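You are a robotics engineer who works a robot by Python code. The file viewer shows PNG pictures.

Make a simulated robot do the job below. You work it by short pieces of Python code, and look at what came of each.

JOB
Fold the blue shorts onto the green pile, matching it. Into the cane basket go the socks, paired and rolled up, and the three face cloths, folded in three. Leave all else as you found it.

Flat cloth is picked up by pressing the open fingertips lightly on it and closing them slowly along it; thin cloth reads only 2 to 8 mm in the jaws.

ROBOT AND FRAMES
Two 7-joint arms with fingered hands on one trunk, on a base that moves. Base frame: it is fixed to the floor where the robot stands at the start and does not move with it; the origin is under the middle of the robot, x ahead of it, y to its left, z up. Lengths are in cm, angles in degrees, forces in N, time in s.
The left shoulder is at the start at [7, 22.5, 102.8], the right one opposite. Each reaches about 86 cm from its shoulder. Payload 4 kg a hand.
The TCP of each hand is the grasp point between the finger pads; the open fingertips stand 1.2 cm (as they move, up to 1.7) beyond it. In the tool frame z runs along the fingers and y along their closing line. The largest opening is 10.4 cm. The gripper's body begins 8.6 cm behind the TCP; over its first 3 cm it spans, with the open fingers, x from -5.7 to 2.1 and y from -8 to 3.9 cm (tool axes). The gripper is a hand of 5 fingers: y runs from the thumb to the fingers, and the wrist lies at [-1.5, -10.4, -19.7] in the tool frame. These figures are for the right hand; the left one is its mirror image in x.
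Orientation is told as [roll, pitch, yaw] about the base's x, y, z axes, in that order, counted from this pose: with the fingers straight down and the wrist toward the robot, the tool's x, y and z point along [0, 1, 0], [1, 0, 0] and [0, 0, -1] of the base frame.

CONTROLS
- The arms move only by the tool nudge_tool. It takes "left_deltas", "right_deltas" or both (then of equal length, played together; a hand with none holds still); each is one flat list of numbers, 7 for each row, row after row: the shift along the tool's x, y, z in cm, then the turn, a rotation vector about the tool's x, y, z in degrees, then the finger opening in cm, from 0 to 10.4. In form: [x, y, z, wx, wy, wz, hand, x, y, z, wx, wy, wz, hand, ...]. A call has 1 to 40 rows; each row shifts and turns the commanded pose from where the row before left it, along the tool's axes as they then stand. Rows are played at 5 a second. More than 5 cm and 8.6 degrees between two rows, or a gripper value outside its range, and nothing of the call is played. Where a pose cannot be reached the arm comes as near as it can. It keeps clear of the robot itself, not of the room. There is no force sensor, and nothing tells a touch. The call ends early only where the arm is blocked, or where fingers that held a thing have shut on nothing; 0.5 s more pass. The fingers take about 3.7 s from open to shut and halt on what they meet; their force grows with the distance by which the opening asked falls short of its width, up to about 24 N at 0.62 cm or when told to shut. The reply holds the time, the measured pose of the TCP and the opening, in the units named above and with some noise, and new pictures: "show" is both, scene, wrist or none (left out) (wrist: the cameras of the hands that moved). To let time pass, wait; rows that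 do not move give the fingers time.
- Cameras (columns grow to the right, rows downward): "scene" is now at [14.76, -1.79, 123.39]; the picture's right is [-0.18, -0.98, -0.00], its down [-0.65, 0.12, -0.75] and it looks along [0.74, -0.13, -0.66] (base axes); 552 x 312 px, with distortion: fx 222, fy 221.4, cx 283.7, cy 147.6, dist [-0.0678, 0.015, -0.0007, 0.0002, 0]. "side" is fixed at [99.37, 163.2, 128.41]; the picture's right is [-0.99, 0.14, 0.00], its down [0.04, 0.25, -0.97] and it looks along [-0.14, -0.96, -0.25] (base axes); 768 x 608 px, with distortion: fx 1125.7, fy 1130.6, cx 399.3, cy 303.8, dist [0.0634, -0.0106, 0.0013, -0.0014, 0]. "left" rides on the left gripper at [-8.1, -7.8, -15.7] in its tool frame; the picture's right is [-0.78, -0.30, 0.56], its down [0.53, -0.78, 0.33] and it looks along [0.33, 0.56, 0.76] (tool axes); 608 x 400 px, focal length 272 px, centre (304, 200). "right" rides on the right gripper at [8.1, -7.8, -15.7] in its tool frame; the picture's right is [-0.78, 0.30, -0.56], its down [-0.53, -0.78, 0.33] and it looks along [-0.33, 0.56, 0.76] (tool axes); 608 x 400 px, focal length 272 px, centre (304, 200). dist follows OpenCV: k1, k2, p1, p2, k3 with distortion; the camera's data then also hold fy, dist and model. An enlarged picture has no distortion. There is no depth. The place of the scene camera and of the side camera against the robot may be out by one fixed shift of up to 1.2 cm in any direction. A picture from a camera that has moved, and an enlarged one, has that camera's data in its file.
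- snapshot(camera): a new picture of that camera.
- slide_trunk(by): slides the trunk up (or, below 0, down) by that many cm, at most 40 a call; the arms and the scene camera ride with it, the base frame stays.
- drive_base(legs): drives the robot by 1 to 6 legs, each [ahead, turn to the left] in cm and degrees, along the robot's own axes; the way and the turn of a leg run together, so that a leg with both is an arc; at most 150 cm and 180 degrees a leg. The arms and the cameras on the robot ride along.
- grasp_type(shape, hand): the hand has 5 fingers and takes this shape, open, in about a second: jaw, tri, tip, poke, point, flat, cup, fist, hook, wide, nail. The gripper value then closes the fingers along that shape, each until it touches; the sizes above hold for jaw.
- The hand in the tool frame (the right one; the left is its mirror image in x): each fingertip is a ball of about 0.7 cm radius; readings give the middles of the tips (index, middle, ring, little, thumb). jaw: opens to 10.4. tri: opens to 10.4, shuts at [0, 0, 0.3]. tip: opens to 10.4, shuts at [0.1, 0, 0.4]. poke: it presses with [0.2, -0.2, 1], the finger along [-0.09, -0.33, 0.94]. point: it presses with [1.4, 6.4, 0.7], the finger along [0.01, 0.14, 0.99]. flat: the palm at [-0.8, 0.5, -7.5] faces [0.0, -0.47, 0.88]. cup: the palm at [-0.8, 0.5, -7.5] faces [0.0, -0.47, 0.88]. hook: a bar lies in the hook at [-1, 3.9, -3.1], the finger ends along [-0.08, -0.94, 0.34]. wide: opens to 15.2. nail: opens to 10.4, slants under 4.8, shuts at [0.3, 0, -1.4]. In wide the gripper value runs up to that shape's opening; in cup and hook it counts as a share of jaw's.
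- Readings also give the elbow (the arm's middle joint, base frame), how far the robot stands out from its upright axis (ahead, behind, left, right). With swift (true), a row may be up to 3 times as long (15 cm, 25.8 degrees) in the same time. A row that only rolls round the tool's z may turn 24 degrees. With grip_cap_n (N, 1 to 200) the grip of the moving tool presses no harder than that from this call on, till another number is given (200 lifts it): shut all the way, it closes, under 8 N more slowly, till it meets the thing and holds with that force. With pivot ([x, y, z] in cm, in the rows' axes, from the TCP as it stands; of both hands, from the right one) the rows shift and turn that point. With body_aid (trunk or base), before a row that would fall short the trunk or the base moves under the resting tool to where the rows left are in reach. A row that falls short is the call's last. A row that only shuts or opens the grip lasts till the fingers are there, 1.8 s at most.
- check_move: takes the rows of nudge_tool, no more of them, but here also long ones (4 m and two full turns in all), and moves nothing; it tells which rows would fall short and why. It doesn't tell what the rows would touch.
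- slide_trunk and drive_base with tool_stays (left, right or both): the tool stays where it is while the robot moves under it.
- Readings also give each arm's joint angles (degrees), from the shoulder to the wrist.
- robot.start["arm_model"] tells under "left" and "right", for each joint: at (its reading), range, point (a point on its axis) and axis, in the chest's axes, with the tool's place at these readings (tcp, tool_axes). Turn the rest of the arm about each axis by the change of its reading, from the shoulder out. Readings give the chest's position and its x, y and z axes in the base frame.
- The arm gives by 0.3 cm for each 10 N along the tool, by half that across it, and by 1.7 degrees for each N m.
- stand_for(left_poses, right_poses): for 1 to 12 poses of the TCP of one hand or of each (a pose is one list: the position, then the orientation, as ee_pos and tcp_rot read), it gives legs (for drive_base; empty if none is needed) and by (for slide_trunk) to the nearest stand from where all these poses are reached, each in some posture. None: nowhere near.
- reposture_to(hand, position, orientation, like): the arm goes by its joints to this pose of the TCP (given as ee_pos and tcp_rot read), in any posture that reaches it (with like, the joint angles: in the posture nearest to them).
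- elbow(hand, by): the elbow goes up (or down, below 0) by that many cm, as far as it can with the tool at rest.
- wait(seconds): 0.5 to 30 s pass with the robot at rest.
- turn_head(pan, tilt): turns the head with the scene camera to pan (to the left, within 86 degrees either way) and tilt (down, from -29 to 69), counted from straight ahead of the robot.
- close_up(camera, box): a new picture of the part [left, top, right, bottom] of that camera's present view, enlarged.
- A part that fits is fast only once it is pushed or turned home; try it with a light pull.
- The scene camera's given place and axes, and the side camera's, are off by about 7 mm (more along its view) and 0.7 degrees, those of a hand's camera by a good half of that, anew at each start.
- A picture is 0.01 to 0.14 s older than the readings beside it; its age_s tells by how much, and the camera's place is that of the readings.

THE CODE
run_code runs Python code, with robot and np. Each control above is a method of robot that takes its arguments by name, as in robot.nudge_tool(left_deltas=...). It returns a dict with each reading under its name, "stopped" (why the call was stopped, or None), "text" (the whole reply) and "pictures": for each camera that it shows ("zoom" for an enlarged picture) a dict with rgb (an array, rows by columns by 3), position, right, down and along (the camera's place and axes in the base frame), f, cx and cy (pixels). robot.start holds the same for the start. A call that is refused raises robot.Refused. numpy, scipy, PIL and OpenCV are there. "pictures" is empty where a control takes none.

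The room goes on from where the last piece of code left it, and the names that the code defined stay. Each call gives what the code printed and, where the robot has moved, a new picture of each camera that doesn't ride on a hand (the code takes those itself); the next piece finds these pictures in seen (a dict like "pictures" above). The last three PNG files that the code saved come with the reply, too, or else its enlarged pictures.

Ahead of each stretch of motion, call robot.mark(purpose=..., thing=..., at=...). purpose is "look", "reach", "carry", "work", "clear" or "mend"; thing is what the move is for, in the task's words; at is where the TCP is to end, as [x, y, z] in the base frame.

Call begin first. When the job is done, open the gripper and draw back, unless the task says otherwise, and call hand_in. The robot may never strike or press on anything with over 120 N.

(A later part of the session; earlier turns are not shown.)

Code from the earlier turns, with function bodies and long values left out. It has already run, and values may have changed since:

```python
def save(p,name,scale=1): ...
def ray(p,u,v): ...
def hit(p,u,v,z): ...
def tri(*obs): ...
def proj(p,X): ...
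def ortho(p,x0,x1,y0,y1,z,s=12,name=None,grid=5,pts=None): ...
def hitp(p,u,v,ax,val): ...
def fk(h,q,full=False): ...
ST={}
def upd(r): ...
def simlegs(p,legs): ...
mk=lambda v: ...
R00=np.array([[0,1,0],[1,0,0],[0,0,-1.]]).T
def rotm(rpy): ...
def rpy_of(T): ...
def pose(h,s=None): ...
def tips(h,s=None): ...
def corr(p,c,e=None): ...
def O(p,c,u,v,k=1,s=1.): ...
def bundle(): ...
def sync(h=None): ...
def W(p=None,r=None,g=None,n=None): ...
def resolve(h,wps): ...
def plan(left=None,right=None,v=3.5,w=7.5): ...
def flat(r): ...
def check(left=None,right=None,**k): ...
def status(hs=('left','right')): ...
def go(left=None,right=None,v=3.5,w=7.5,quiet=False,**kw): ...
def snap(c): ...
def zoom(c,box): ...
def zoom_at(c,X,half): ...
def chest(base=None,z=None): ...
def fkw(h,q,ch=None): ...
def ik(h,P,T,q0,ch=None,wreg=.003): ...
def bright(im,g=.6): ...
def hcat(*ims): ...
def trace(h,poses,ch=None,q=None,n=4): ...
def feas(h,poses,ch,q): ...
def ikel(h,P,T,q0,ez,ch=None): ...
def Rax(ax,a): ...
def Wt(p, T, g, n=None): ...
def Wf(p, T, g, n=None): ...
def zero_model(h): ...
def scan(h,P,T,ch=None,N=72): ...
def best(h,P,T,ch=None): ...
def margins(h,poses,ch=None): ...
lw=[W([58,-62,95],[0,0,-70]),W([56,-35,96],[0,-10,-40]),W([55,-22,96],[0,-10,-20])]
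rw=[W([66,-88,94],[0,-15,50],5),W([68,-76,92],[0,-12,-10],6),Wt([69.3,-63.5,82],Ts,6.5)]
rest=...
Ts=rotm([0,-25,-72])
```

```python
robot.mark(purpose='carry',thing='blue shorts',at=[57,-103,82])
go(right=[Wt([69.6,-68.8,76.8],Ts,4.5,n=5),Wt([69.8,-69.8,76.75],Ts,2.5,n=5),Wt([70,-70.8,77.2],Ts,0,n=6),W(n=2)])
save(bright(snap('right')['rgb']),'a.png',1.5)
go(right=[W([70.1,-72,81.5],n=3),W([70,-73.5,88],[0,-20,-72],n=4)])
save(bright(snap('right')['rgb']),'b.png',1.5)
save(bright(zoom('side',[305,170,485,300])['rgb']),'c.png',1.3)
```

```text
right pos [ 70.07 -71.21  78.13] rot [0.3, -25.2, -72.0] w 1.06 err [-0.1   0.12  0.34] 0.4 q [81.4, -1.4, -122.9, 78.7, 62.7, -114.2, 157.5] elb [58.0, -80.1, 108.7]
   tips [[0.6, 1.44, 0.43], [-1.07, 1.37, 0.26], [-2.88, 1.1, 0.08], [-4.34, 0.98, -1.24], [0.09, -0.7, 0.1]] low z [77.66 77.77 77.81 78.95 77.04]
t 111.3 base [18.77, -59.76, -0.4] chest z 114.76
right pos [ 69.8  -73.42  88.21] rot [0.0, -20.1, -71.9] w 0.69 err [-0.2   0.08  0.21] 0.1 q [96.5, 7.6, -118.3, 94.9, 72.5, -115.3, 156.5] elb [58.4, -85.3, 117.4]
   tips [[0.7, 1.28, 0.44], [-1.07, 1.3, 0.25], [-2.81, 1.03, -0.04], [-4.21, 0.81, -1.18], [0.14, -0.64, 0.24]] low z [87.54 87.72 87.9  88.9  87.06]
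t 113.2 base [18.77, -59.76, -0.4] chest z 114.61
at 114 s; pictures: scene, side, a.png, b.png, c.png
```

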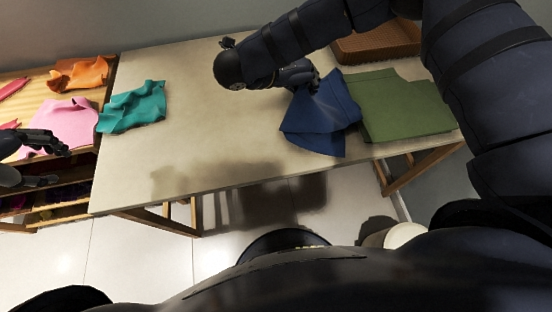

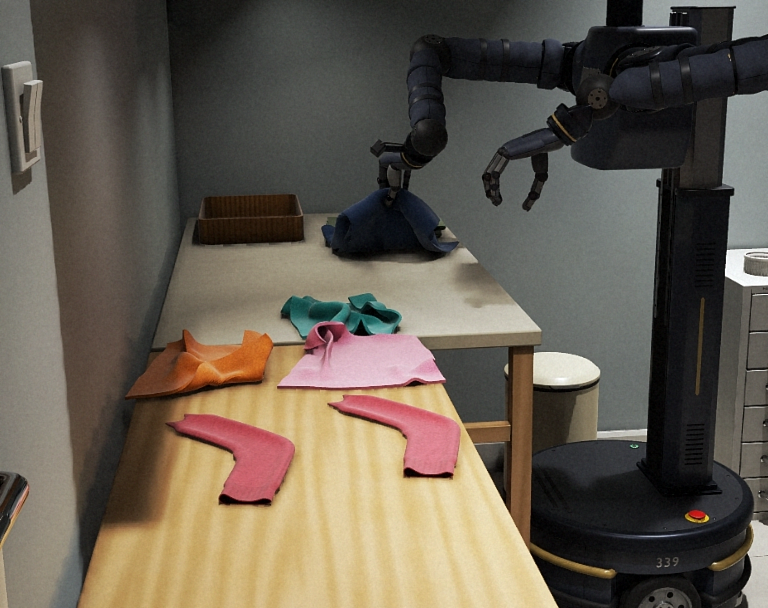

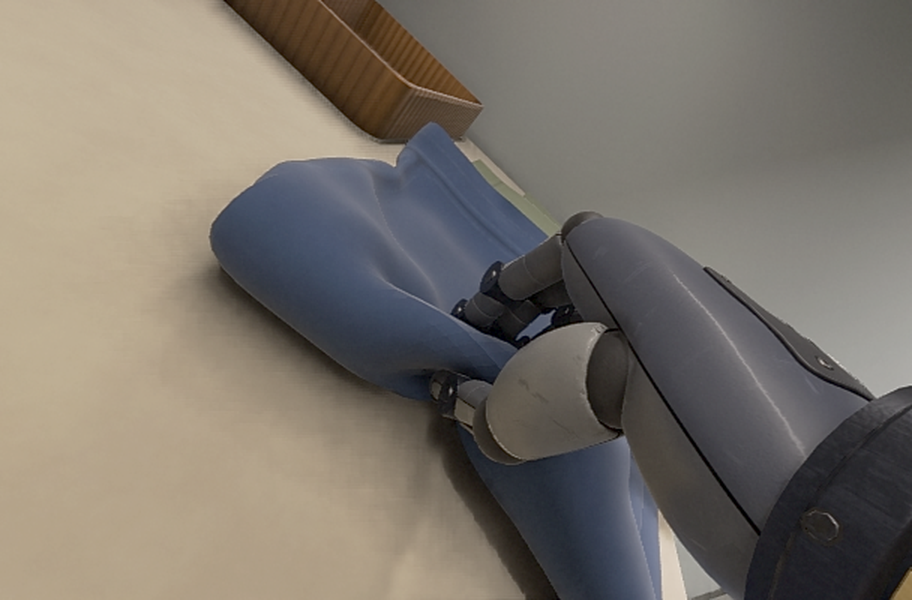

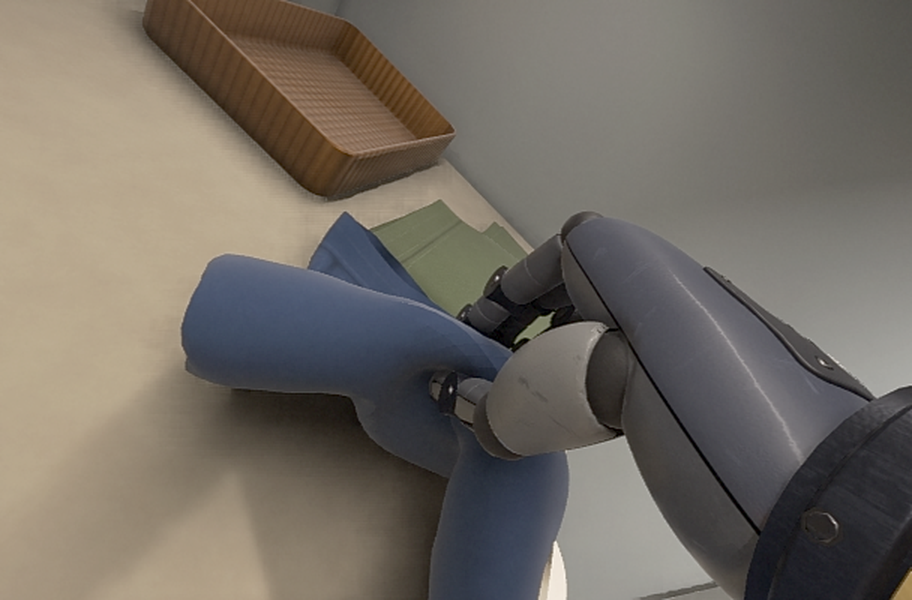

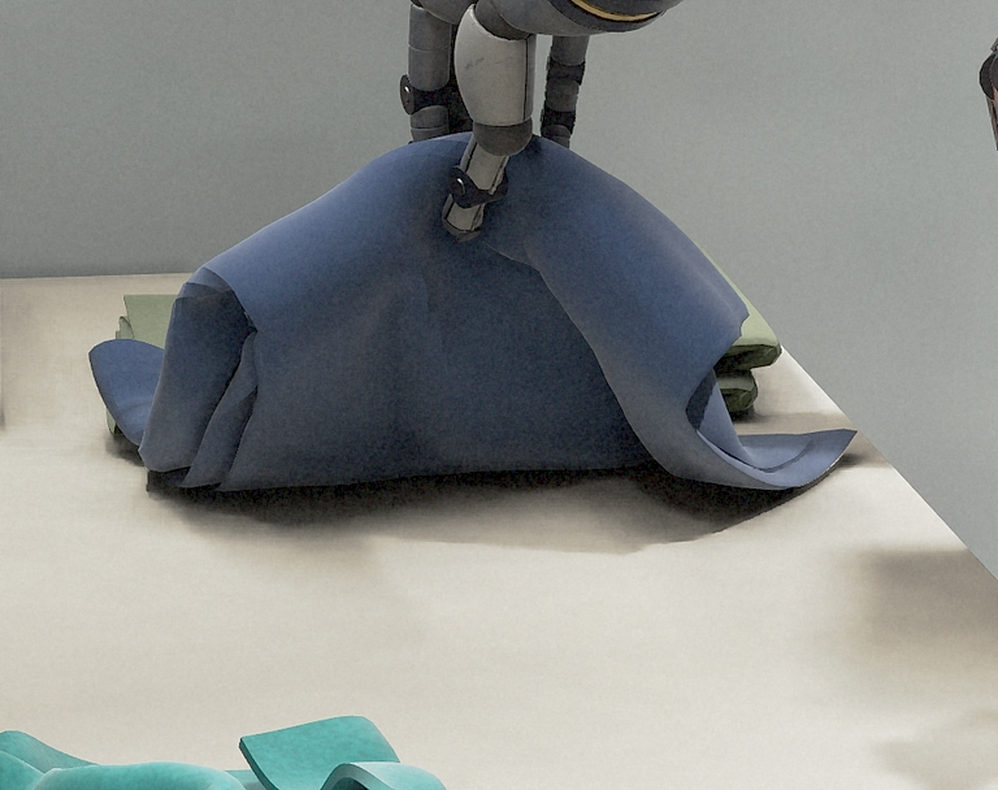

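```python
rw=[W([69.8,-77,97],[0,-15,-70],n=4),W([69.8,-82,104],[0,-12,-66],n=4)]
go(right=rw)
save(bright(snap('right')['rgb']),'b.png',1.5)
save(bright(zoom('side',[280,90,520,280])['rgb']),'c.png',1.3)
```

```text
right pos [ 69.54 -81.95 104.17] rot [-0.1, -11.9, -65.8] w 0.69 err [-0.26  0.05  0.17] 0.2 q [125.5, 27.7, -120.2, 111.2, 83.1, -106.0, 137.0] elb [50.5, -96.4, 131.3]
   tips [[0.23, 1.29, 0.34], [-1.07, 1.22, 0.29], [-2.73, 0.75, 0.03], [-4.21, 0.81, -1.18], [0.11, -0.61, 0.21]] low z [103.4  103.44 103.6  104.8  103.14]
t 115.9 base [18.77, -59.76, -0.4] chest z 114.71
at 116 s; pictures: scene, side, b.png, c.png
```

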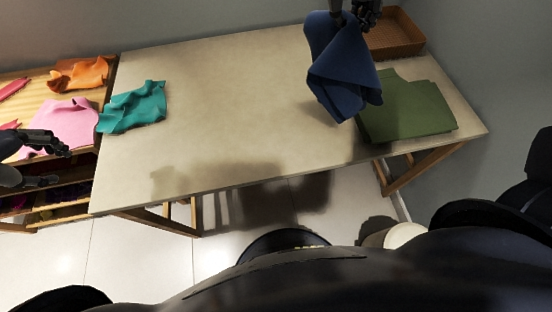

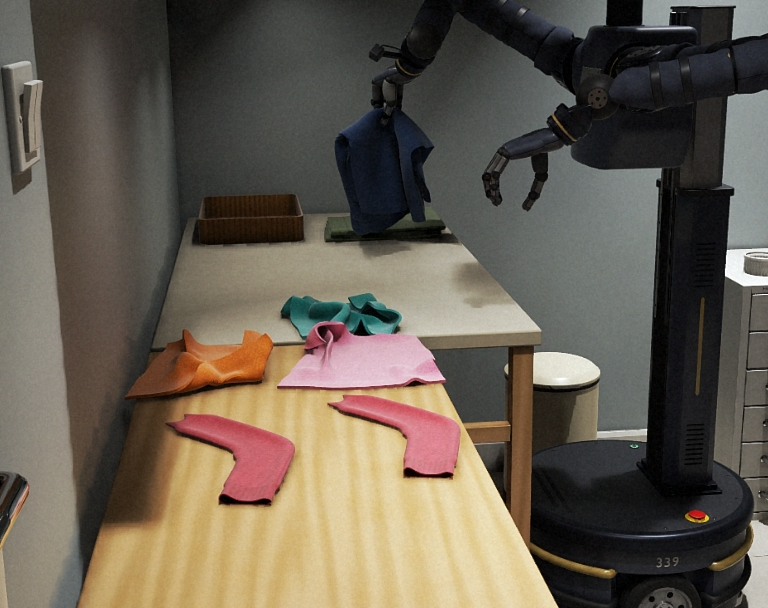

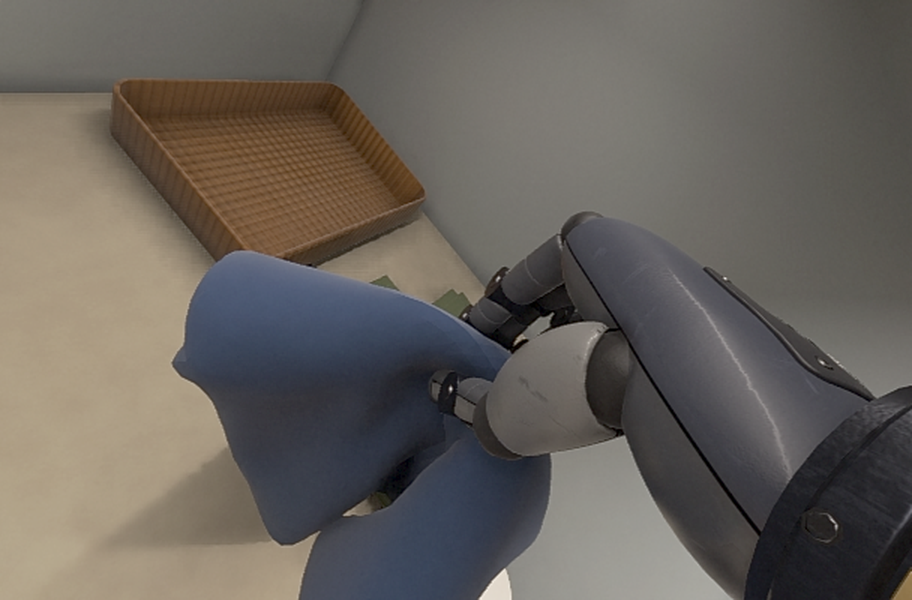

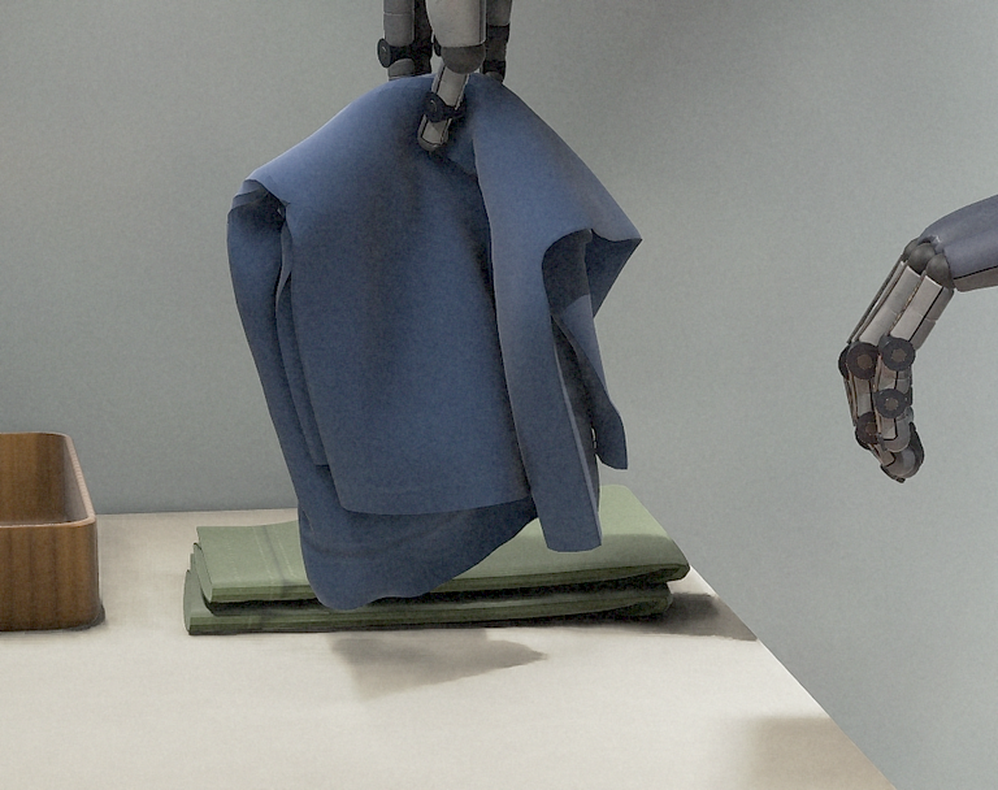

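```python
rw=[W([72,-93,107],[0,-10,-42]),W([76,-104,107.5],[0,-10,-5])]
c=check(right=rw+[W([66,-104,100],[0,-20,0]),W([57,-103,82],[0,-35,0]),W([51,-103,82])])
go(right=rw,v=2.5,w=5)
save(bright(snap('right')['rgb']),'b.png',1.5)
save(bright(zoom('side',[250,70,490,260])['rgb']),'c.png',1.3)
save(bright(snap('left')['rgb']),'a.png',1.5)
```

```text
21 rows: right hand would fall short: row 19 (row 19: joint 2, 3 at its end (1 is at the shoulder); short by 1.2 cm and 1.0 degrees; another posture of the arm reaches the last pose; with body_aid the robot looks for a place from which the rows are in reach)
right fingertips at the last pose, as now bent (base frame): [[52.1, -102.8, 82.6], [52.0, -104.1, 82.6], [51.5, -105.7, 82.6], [50.8, -107.2, 83.6], [50.4, -102.9, 81.6]]
right pos [  75.77 -103.96  107.69] rot [0.0, -10.4, -5.1] w 0.66 err [-0.23  0.04  0.19] 0.4 q [133.5, 76.6, -122.0, 101.5, 77.2, -57.0, 33.3] elb [32.8, -114.2, 120.3]
   tips [[0.23, 1.29, 0.34], [-1.1, 1.13, 0.29], [-2.74, 0.74, -0.11], [-4.21, 0.81, -1.18], [0.42, -0.68, 0.25]] low z [106.89 106.91 107.23 108.3  106.62]
t 123.7 base [18.77, -59.76, -0.4] chest z 114.64
at 125 s; pictures: scene, side, b.png, c.png, a.png
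```

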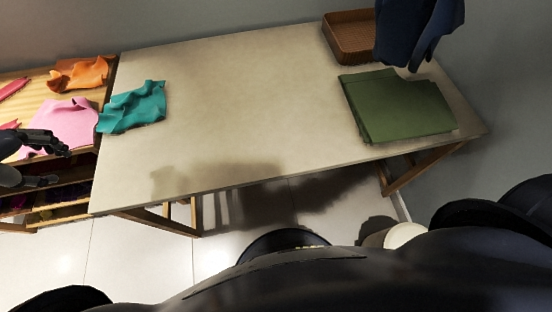

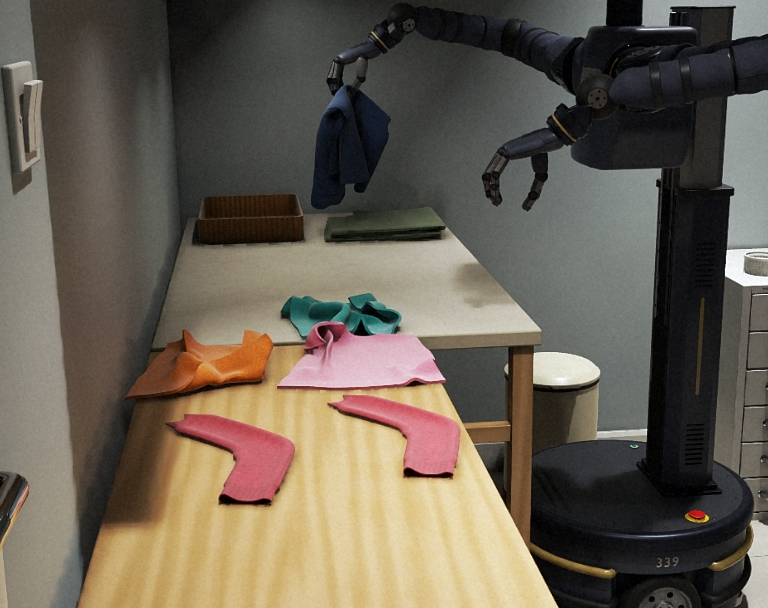

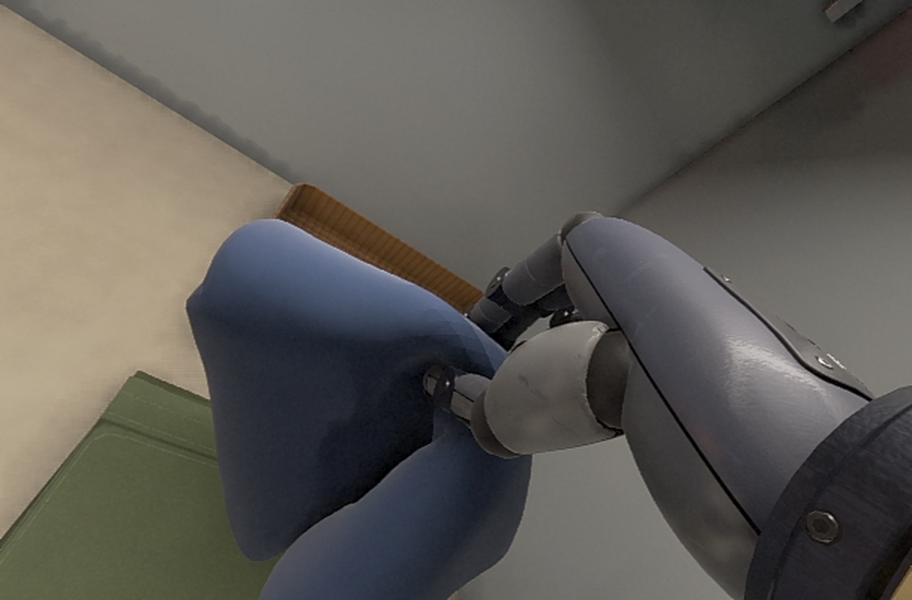

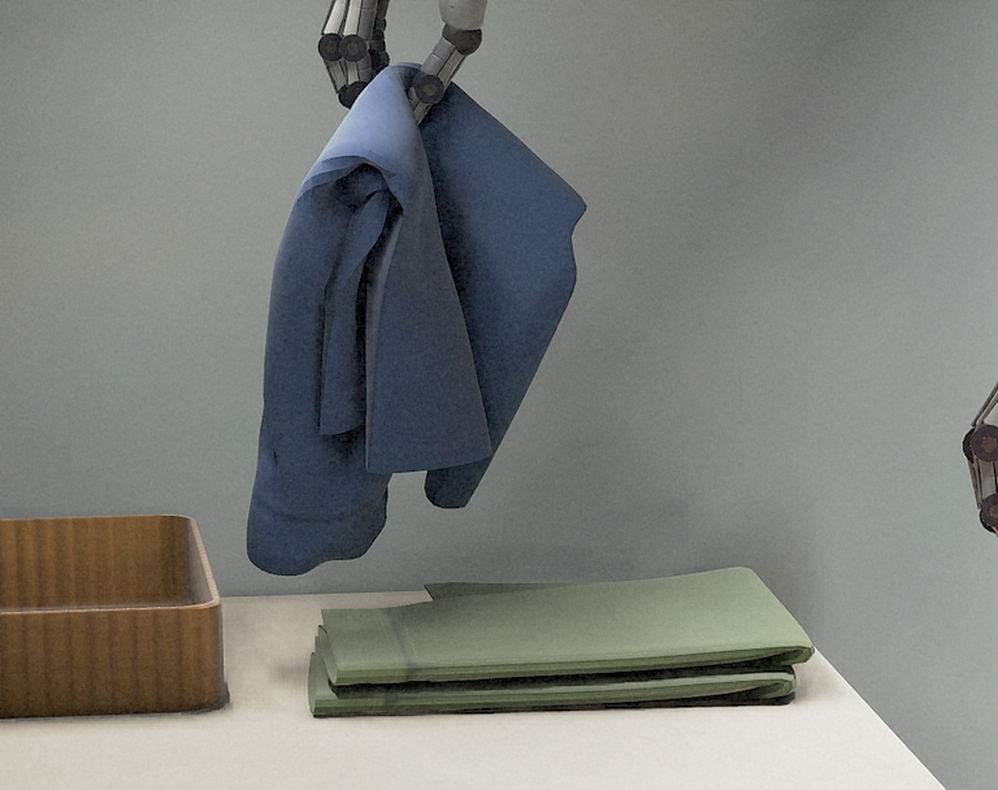

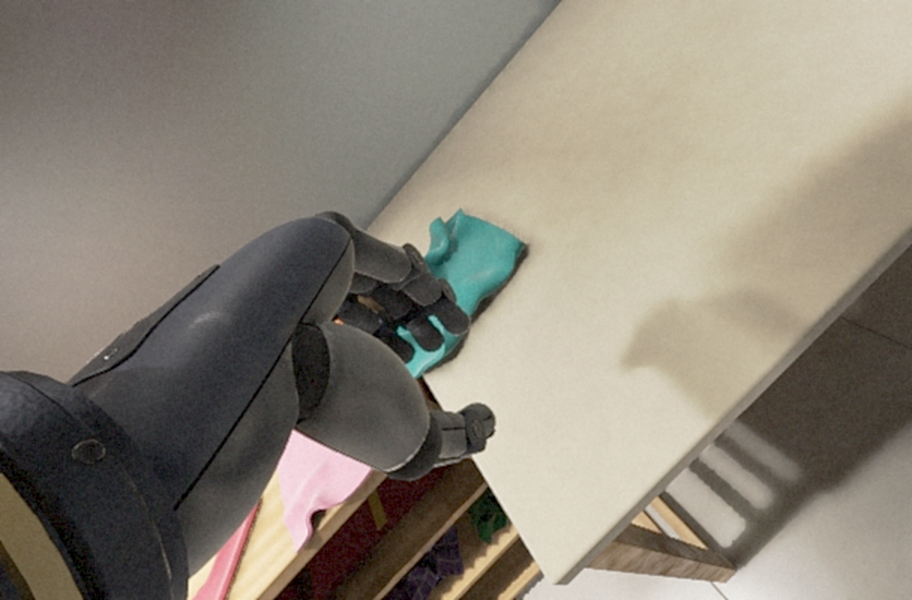

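```python
r=upd(robot.turn_head(pan=-38,tilt=42))
z=zoom_at('scene',[72,-104,90],36);save(bright(z['rgb']),'a.png',2)
zs_=zoom('side',[250,70,490,260])
```

```text
at 129 s; pictures: scene, side, a.png
```

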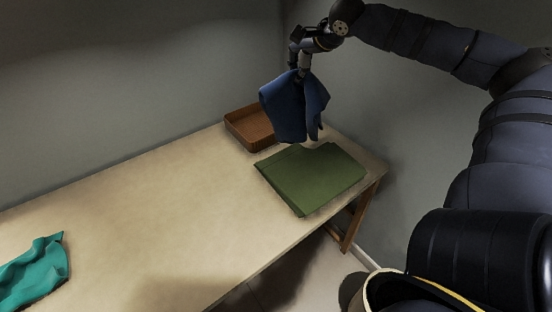

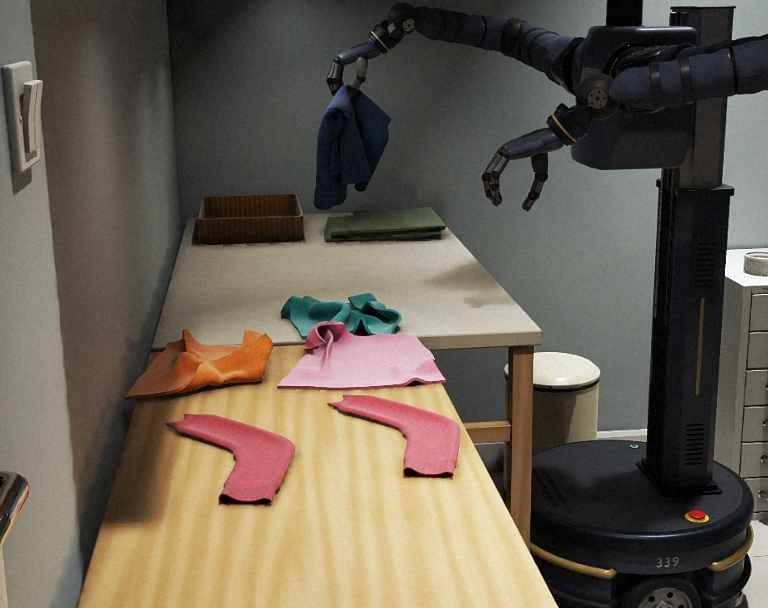

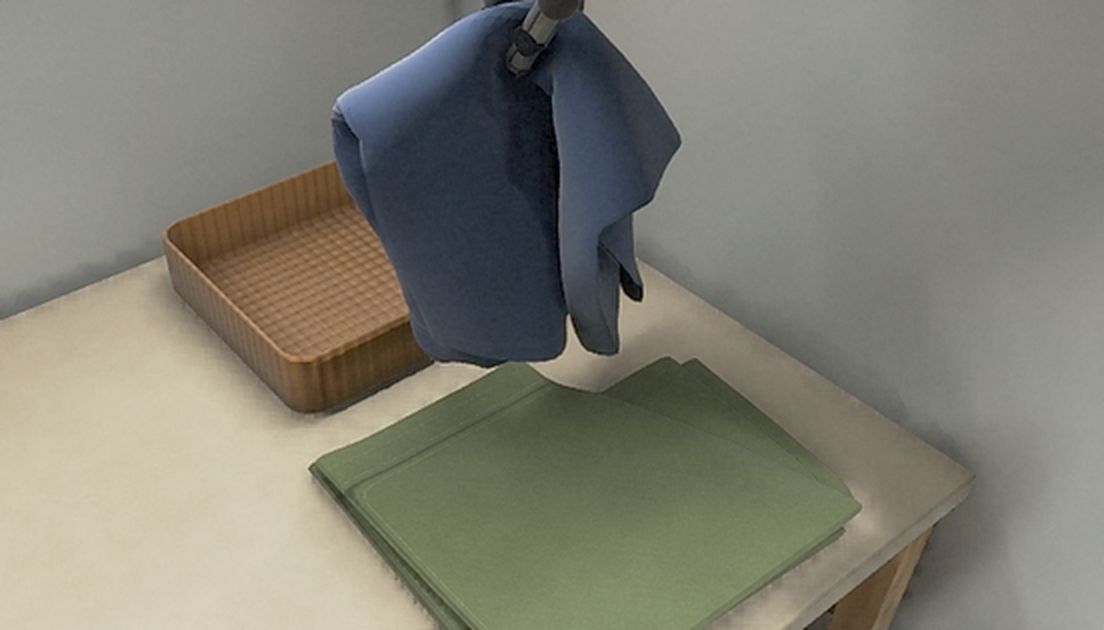

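```python
r=upd(robot.elbow(hand='right',by=-12));status(['right'])
rw=[W([79,-107,104],[0,-12,2],n=3),W([78,-106.5,99.5],[0,-14,4],n=3),W([75,-105.3,96.5],[0,-16,4],n=3)]
c=check(right=rw+[W([66,-103.5,90],[0,-25,4]),W([57,-102.5,82],[0,-35,4]),W([51,-102.5,82])])
go(right=rw)
save(bright(zoom('side',[270,120,470,270])['rgb']),'c.png',1.3)
z=zoom_at('scene',[70,-104,84],30);save(bright(z['rgb']),'a.png',2)
```

```text
right pos [  75.81 -103.97  107.61] rot [0.1, -10.3, -5.2] w 0.66 err [-0.19  0.03  0.11] 0.4 q [53.2, 67.1, -22.9, 101.5, 60.7, -81.0, 23.6] elb [37.3, -112.6, 108.1]
   tips [[0.23, 1.29, 0.34], [-1.1, 1.13, 0.29], [-2.74, 0.74, -0.11], [-4.21, 0.81, -1.18], [0.42, -0.68, 0.25]] low z [106.81 106.82 107.15 108.21 106.54]
t 131.3 base [18.77, -59.76, -0.4] chest z 114.73
19 rows: every row is in reach
right fingertips at the last pose, as now bent (base frame): [[52.1, -102.1, 82.5], [52.0, -103.4, 82.5], [51.5, -105.0, 82.6], [51.1, -106.6, 83.6], [50.4, -102.0, 81.6]]
right pos [  74.75 -105.19   96.7 ] rot [0.0, -16.0, 3.8] w 0.66 err [-0.25  0.11  0.2 ] 0.2 q [20.0, 79.5, -15.5, 104.7, 66.9, -45.8, 18.4] elb [29.39, -114.8, 109.3]
   tips [[0.23, 1.29, 0.34], [-1.1, 1.13, 0.29], [-2.73, 0.62, -0.08], [-4.21, 0.81, -1.18], [0.51, -0.63, 0.14]] low z [96.03 96.03 96.25 97.36 95.69]
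t 133.9 base [18.77, -59.76, -0.4] chest z 114.73
at 135 s; pictures: scene, side, c.png, a.png
```

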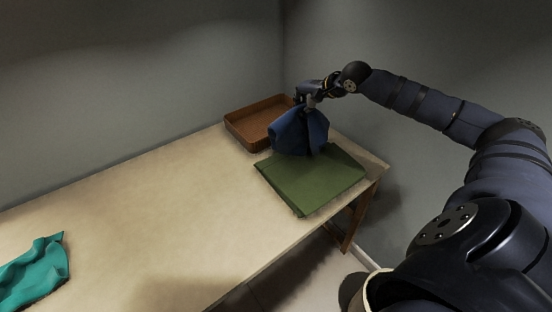

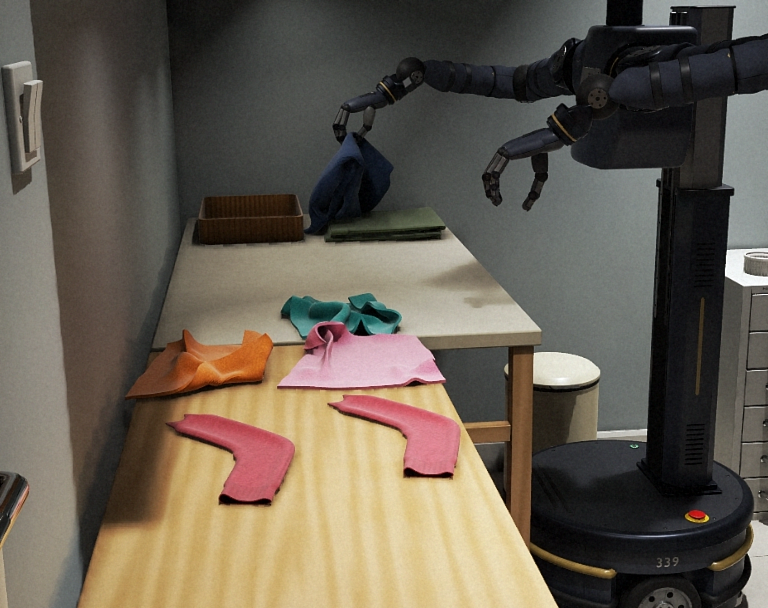

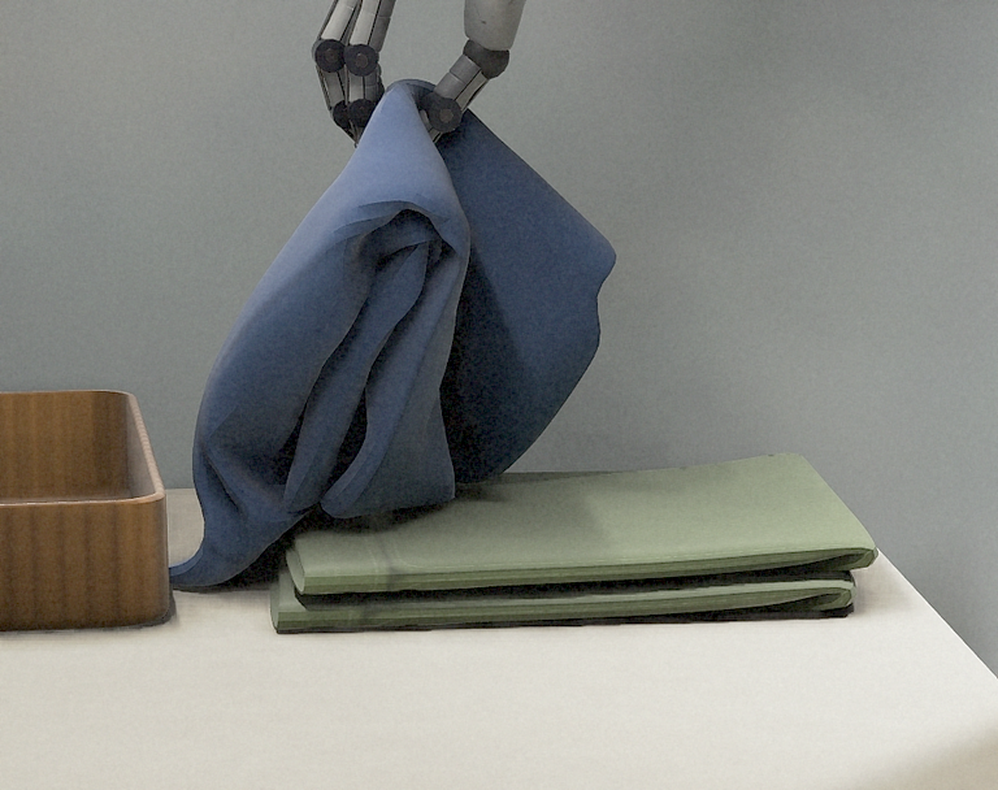

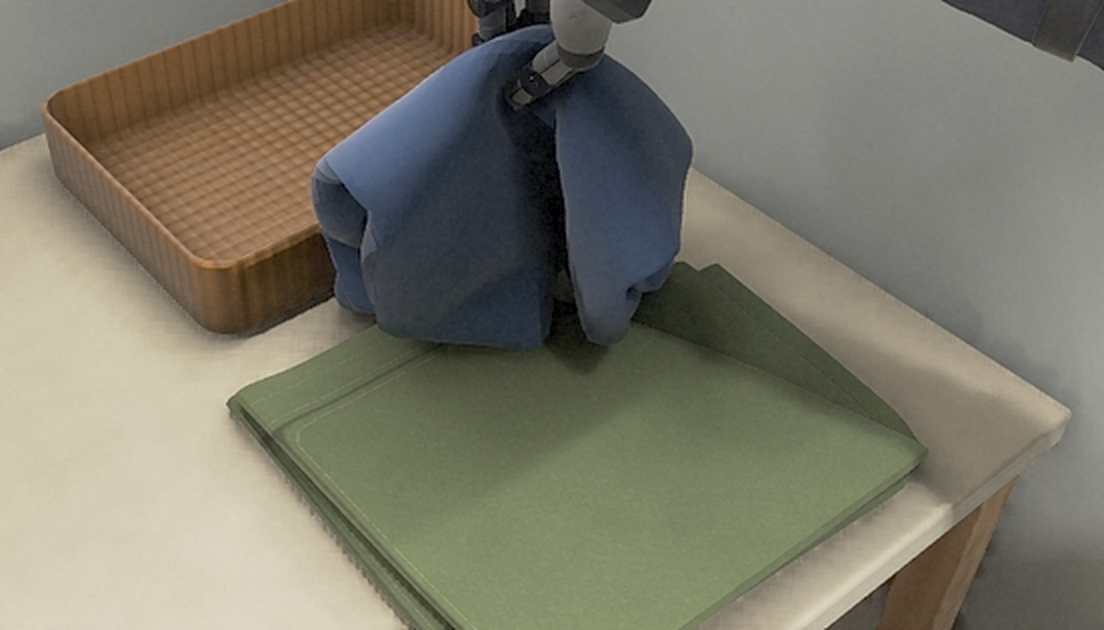

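```python
zs_=zoom('side',[270,120,470,270]);zh=z
print(tri((zs_,395/1.3,203/1.3),(zh,322/2,160/2)))
print(tri((zs_,614/1.3,258/1.3),(zh,692/2,150/2)))
print(tri((zs_,410/1.3,80/1.3),(zh,530/2,28/2)))
print(tri((zs_,335/1.3,517/1.3),(zh,385/2,333/2)))
def TR(roll,pitch,yaw): return Rax('z',yaw)@Rax('y',pitch)@Rax('x',roll)@R00
T=TR(-45,-15,0);print(T.round(2),T@np.array([1.5,-10.4,-19.7]))
for p,T in(([73.5,-96,91],TR(-45,-15,0)),([73.5,-88,96],TR(-45,-15,0)),([57,-92,82],TR(-40,-30,0)),([76,-92,104],TR(-40,-10,0)),([52,-88,84],TR(-40,-30,0))):
    print(p,best('left',p,T),best('left',p,T,chest(simlegs(ST['robot x, y, heading'],[[0,-20]]))))
```

```text
(array([ 76.3 , -94.12,  95.18]), [0.38, 0.38])
(array([  65.61, -109.97,   91.92]), [2.61, 2.61])
(array([  74.29, -105.45,   99.41]), [0.14, 0.14])
(array([ 78.71, -99.09,  79.37]), [0.1, 0.1])
[[ 0.18  0.97  0.18]
 [ 0.71  0.   -0.71]
 [-0.68  0.26 -0.68]] [-13.37645977  14.99066376   9.73911311]
[73.5, -96, 91] (3, array([ 69., -20., -91.,  54.,   9., -40., 120.]), array([ 54., -51., 104.])) (30, array([ 71.,   7., -91.,  77.,   5., -55., 130.]), array([ 63., -50., 104.]))
[73.5, -88, 96] (19, array([ 76.,  -4., -90.,  77.,  15., -47., 119.]), array([ 58., -42., 107.])) (44, array([ 75.,  21., -88.,  97.,  11., -60., 126.]), array([ 65., -42., 106.]))
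[57, -92, 82] (9, array([ 31., -14., -90.,  76., -44., -59., 117.]), array([ 42., -47.,  88.])) (25, array([ 37.,   2., -89.,  89., -40., -76., 123.]), array([ 51., -49.,  88.]))
[76, -92, 104] (9, array([ 93., -14., -91.,  61.,  46., -47., 106.]), array([ 57., -48., 117.])) (36, array([ 93.,  13., -91.,  84.,  38., -60., 117.]), array([ 66., -47., 116.]))
[52, -88, 84] (15, array([ 33.,  -8., -97.,  91., -41., -71., 116.]), array([ 43., -44.,  87.])) (27, array([ 34.,   4., -93., 101., -42., -86., 120.]), array([ 51., -47.,  87.]))
at 135 s; pictures: 194_zoom.png
```

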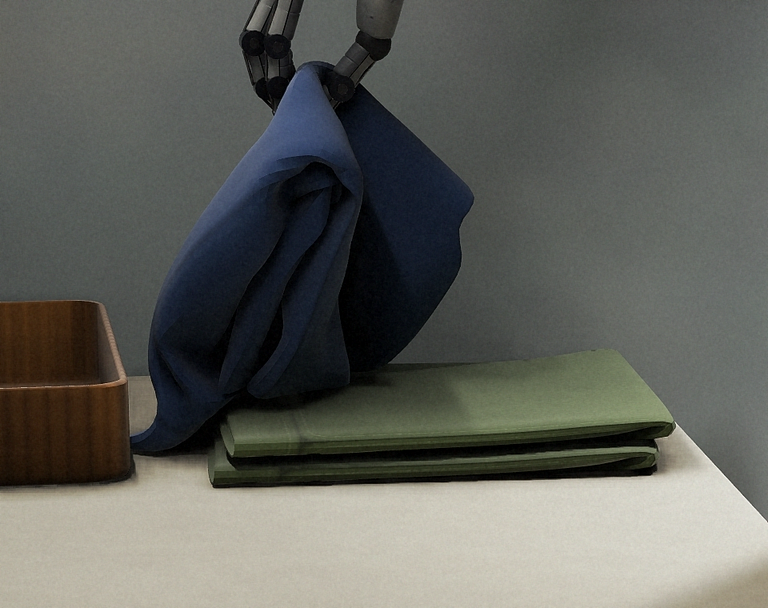

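```python
robot.mark(purpose='mend',thing='blue shorts',at=[76.3,-97,93.3])
r=upd(robot.drive_base(legs=[[0,-20]],tool_stays='right'));sync();status()
Tj=TR(-45,-15,0)
lw=[W([70,-60,100],TR(-20,-12,-20),6),W([74.5,-84,100],Tj,8.5),W([76.3,-91,98.5])]
c=check(left=lw+[W([76.5,-97,93.3])])
ql=np.array(ST['left_joint angles']);m_,q,el=best('left',[74.5,-84,100],Tj);print(q,el)
print([fkw('left',ql+(q-ql)*t)[0].round(0).tolist() for t in np.linspace(0,1,9)])
```

```text
left pos [ 65.6  -36.44  96.03] rot [0.0, -10.2, -40.1] w 3.53 err [0. 0. 0.] 0.0 q [70.7, 118.1, -79.8, 136.9, 91.5, -31.6, -0.6] elb [31.3, -8.5, 119.6]
   tips [[-0.62, 2.55, 0.47], [1.07, 2.44, 0.43], [2.78, 2.55, 0.03], [4.3, 2.77, -1.22], [0.07, -2.54, 0.29]] low z [95.32 95.34 95.75 97.02 94.59]
right pos [  74.96 -105.05   96.63] rot [-0.2, -16.0, 4.4] w 0.66 err [0. 0. 0.] 0.0 q [53.4, 39.6, -35.1, 88.6, 55.3, -62.3, 3.6] elb [31.1, -109.9, 100.5]
   tips [[0.23, 1.29, 0.34], [-1.1, 1.13, 0.29], [-2.73, 0.62, -0.08], [-4.21, 0.81, -1.18], [0.51, -0.63, 0.14]] low z [95.96 95.97 96.19 97.3  95.62]
t 138.5 base [18.64, -59.76, -20.2] chest z 114.73
20 rows: every row is in reach
left fingertips at the last pose, as now bent (base frame): [[78.8, -97.7, 94.1], [79.1, -96.5, 92.9], [79.4, -95.1, 92.1], [79.6, -93.1, 91.9], [74.1, -97.1, 92.4]]
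[ 52.  20. -55. 103.   9. -66.  95.] [ 60. -41.  96.]
[[66.0, -36.0, 96.0], [69.0, -40.0, 95.0], [72.0, -44.0, 93.0], [76.0, -50.0, 93.0], [78.0, -56.0, 92.0], [79.0, -64.0, 93.0], [80.0, -71.0, 94.0], [79.0, -78.0, 95.0], [78.0, -84.0, 98.0]]
at 139 s; pictures: scene, side
```

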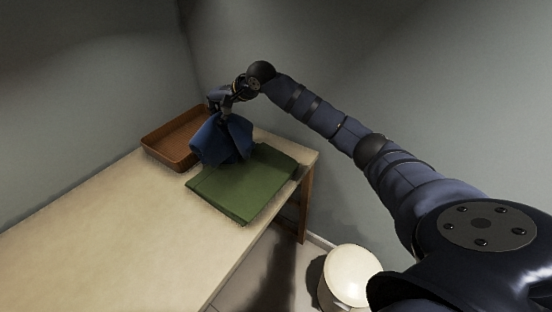

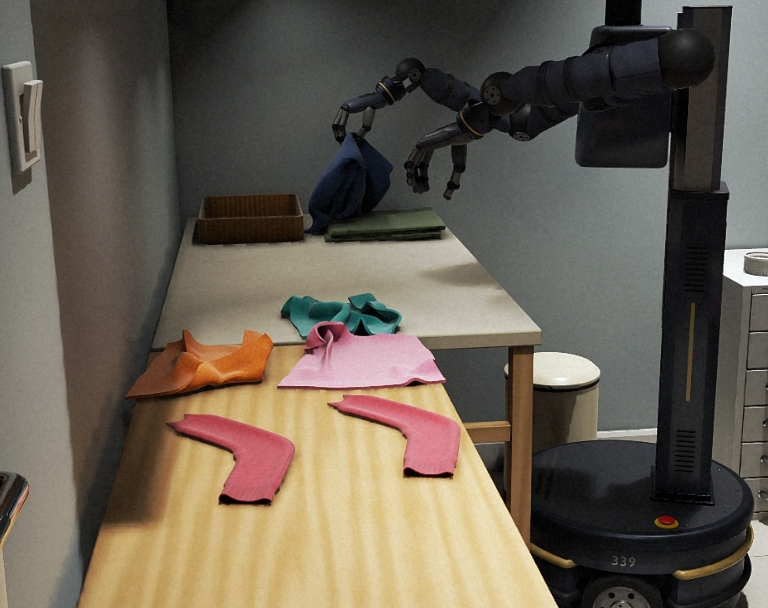

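```python
go(left=lw)
save(bright(snap('left')['rgb']),'a.png',1.5)
save(bright(zoom('side',[270,100,470,260])['rgb']),'c.png',1.3)
z=zoom_at('scene',[72,-100,92],25);save(bright(z['rgb']),'b.png',2)
```

```text
left pos [ 76.24 -90.94  98.5 ] rot [-44.9, -14.8, -0.1] w 8.48 err [-0.06  0.06  0.  ] 0.2 q [68.5, 15.1, -74.8, 94.9, 11.4, -65.4, 113.6] elb [63.8, -45.3, 103.4]
   tips [[-0.57, 4.89, 0.36], [1.13, 4.95, 0.41], [2.9, 5.03, 0.03], [4.25, 5.19, -1.61], [0.06, -5.1, 0.31]] low z [99.19 98.01 97.09 97.33 96.24]
t 142.6 base [18.63, -59.76, -20.2] chest z 114.73
at 143 s; pictures: scene, side, a.png, c.png, b.png
```

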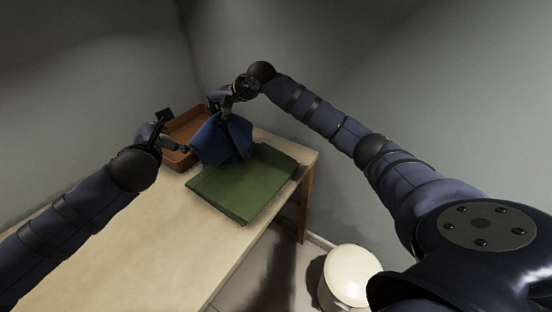

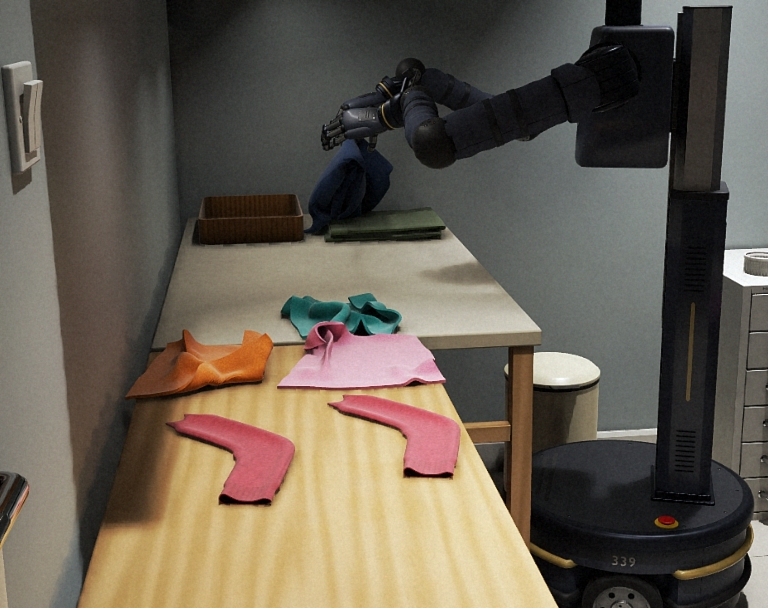

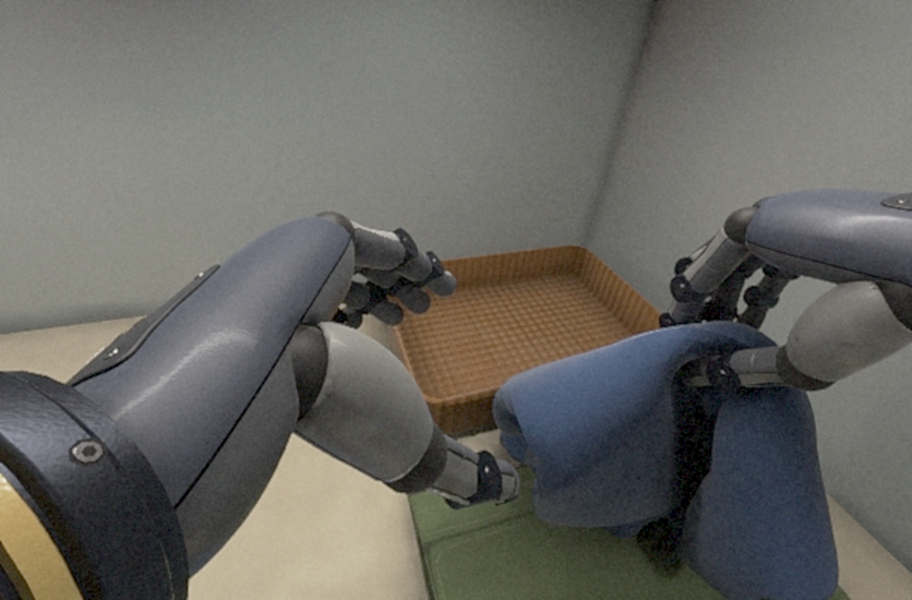

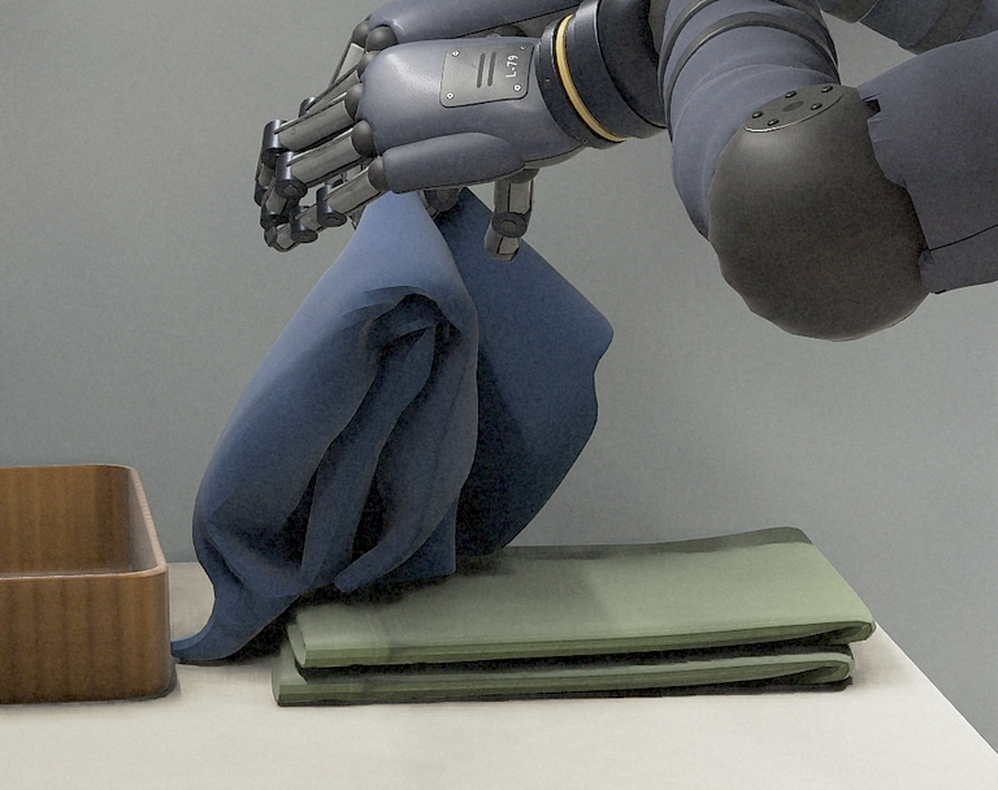

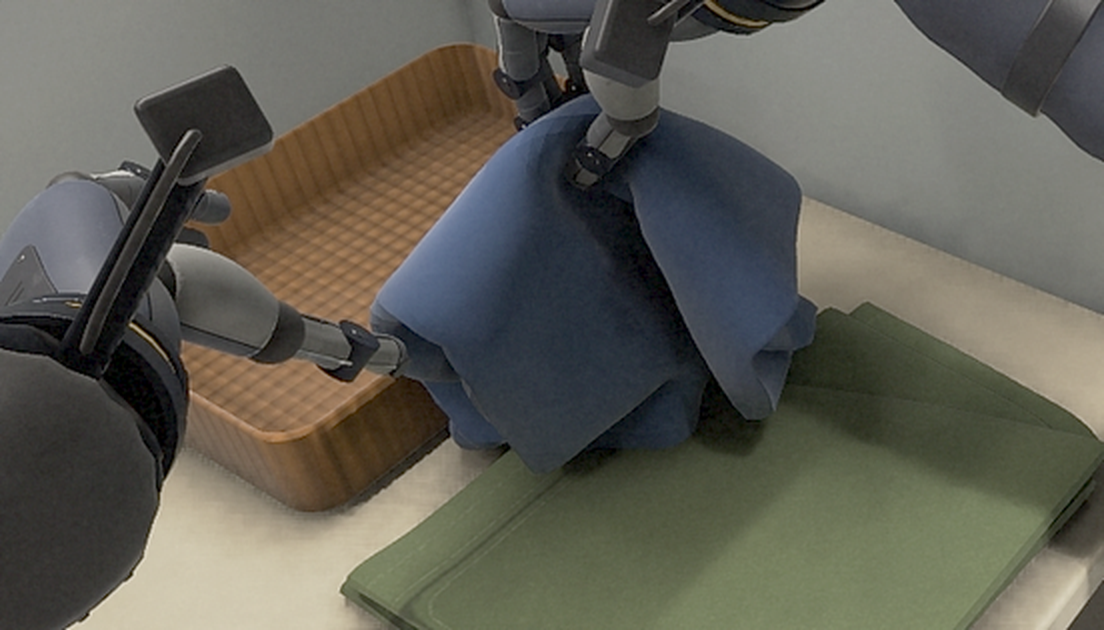

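```python
go(left=[W([76,-97.3,93.4],g=7.5,n=4),W([76,-97.5,93.4],g=0,n=12),W(n=2)])
save(bright(snap('left')['rgb']),'a.png',1.5)
lw=[W([74,-95.5,96],TR(-45,-18,0),n=4),W([67,-93.5,92],TR(-43,-24,0),n=4),W([61,-93,86.5],TR(-42,-28,0),n=4)]
rw=[W([74,-104.5,96.5],[0,-18,2],n=4),W([67,-102.8,92],[0,-24,0],n=4),W([61,-102.3,86.5],[0,-28,0],n=4)]
c=check(left=lw+[W([56,-93,82],TR(-40,-30,0))],right=rw+[W([56,-102.3,82],[0,-32,0])])
if 'short' not in c['text']:
    go(left=lw,right=rw)
    save(bright(zoom('side',[290,140,490,270])['rgb']),'c.png',1.3)
    z=zoom_at('scene',[67,-104,82],30);save(bright(z['rgb']),'b.png',2)
```

```text
left pos [ 76.   -97.44  93.37] rot [-44.9, -14.8, -0.1] w 1.29 err [ 0.    0.06 -0.03] 0.2 q [65.8, 3.8, -77.8, 78.8, 4.7, -59.2, 116.8] elb [61.6, -51.4, 101.51]
   tips [[-0.57, 1.68, 0.44], [1.15, 1.6, 0.37], [2.84, 1.14, 0.13], [4.15, 1.23, -1.25], [-0.22, -0.28, 0.02]] low z [93.19 92.04 90.93 91.01 92.73]
t 148.1 base [18.64, -59.76, -20.2] chest z 114.66
14 rows: every row is in reach
left fingertips at the last pose, as now bent (base frame): [[57.5, -93.7, 82.9], [57.9, -92.3, 81.9], [57.8, -90.8, 81.0], [57.9, -88.9, 81.1], [55.7, -93.0, 81.9]]
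right fingertips at the last pose, as now bent (base frame): [[57.3, -102.1, 82.4], [57.0, -103.4, 82.4], [56.4, -105.0, 82.4], [56.0, -106.5, 83.5], [55.5, -101.8, 81.6]]
left pos [ 60.94 -93.03  86.52] rot [-42.1, -27.8, -0.1] w 1.25 err [-0.06 -0.03  0.02] 0.3 q [53.1, 3.6, -93.7, 98.8, -23.1, -83.2, 125.8] elb [57.8, -50.2, 94.8]
   tips [[-0.64, 1.68, 0.53], [1.21, 1.68, 0.23], [2.8, 1.11, 0.03], [4.14, 1.2, -1.21], [-0.22, -0.28, 0.02]] low z [86.64 85.73 84.66 84.72 85.81]
right pos [  60.89 -102.14   86.6 ] rot [0.1, -27.8, 0.3] w 0.66 err [-0.11  0.16  0.1 ] 0.4 q [7.8, 56.6, -20.6, 119.4, 32.0, -35.6, 26.5] elb [12.2, -110.4, 96.5]
   tips [[0.18, 1.25, 0.58], [-1.17, 1.13, 0.27], [-2.7, 0.7, -0.11], [-4.21, 0.81, -1.18], [0.49, -0.46, 0.14]] low z [85.97 86.19 86.32 87.32 85.56]
t 151.0 base [18.64, -59.76, -20.2] chest z 114.77
at 152 s; pictures: scene, side, a.png, c.png, b.png
```

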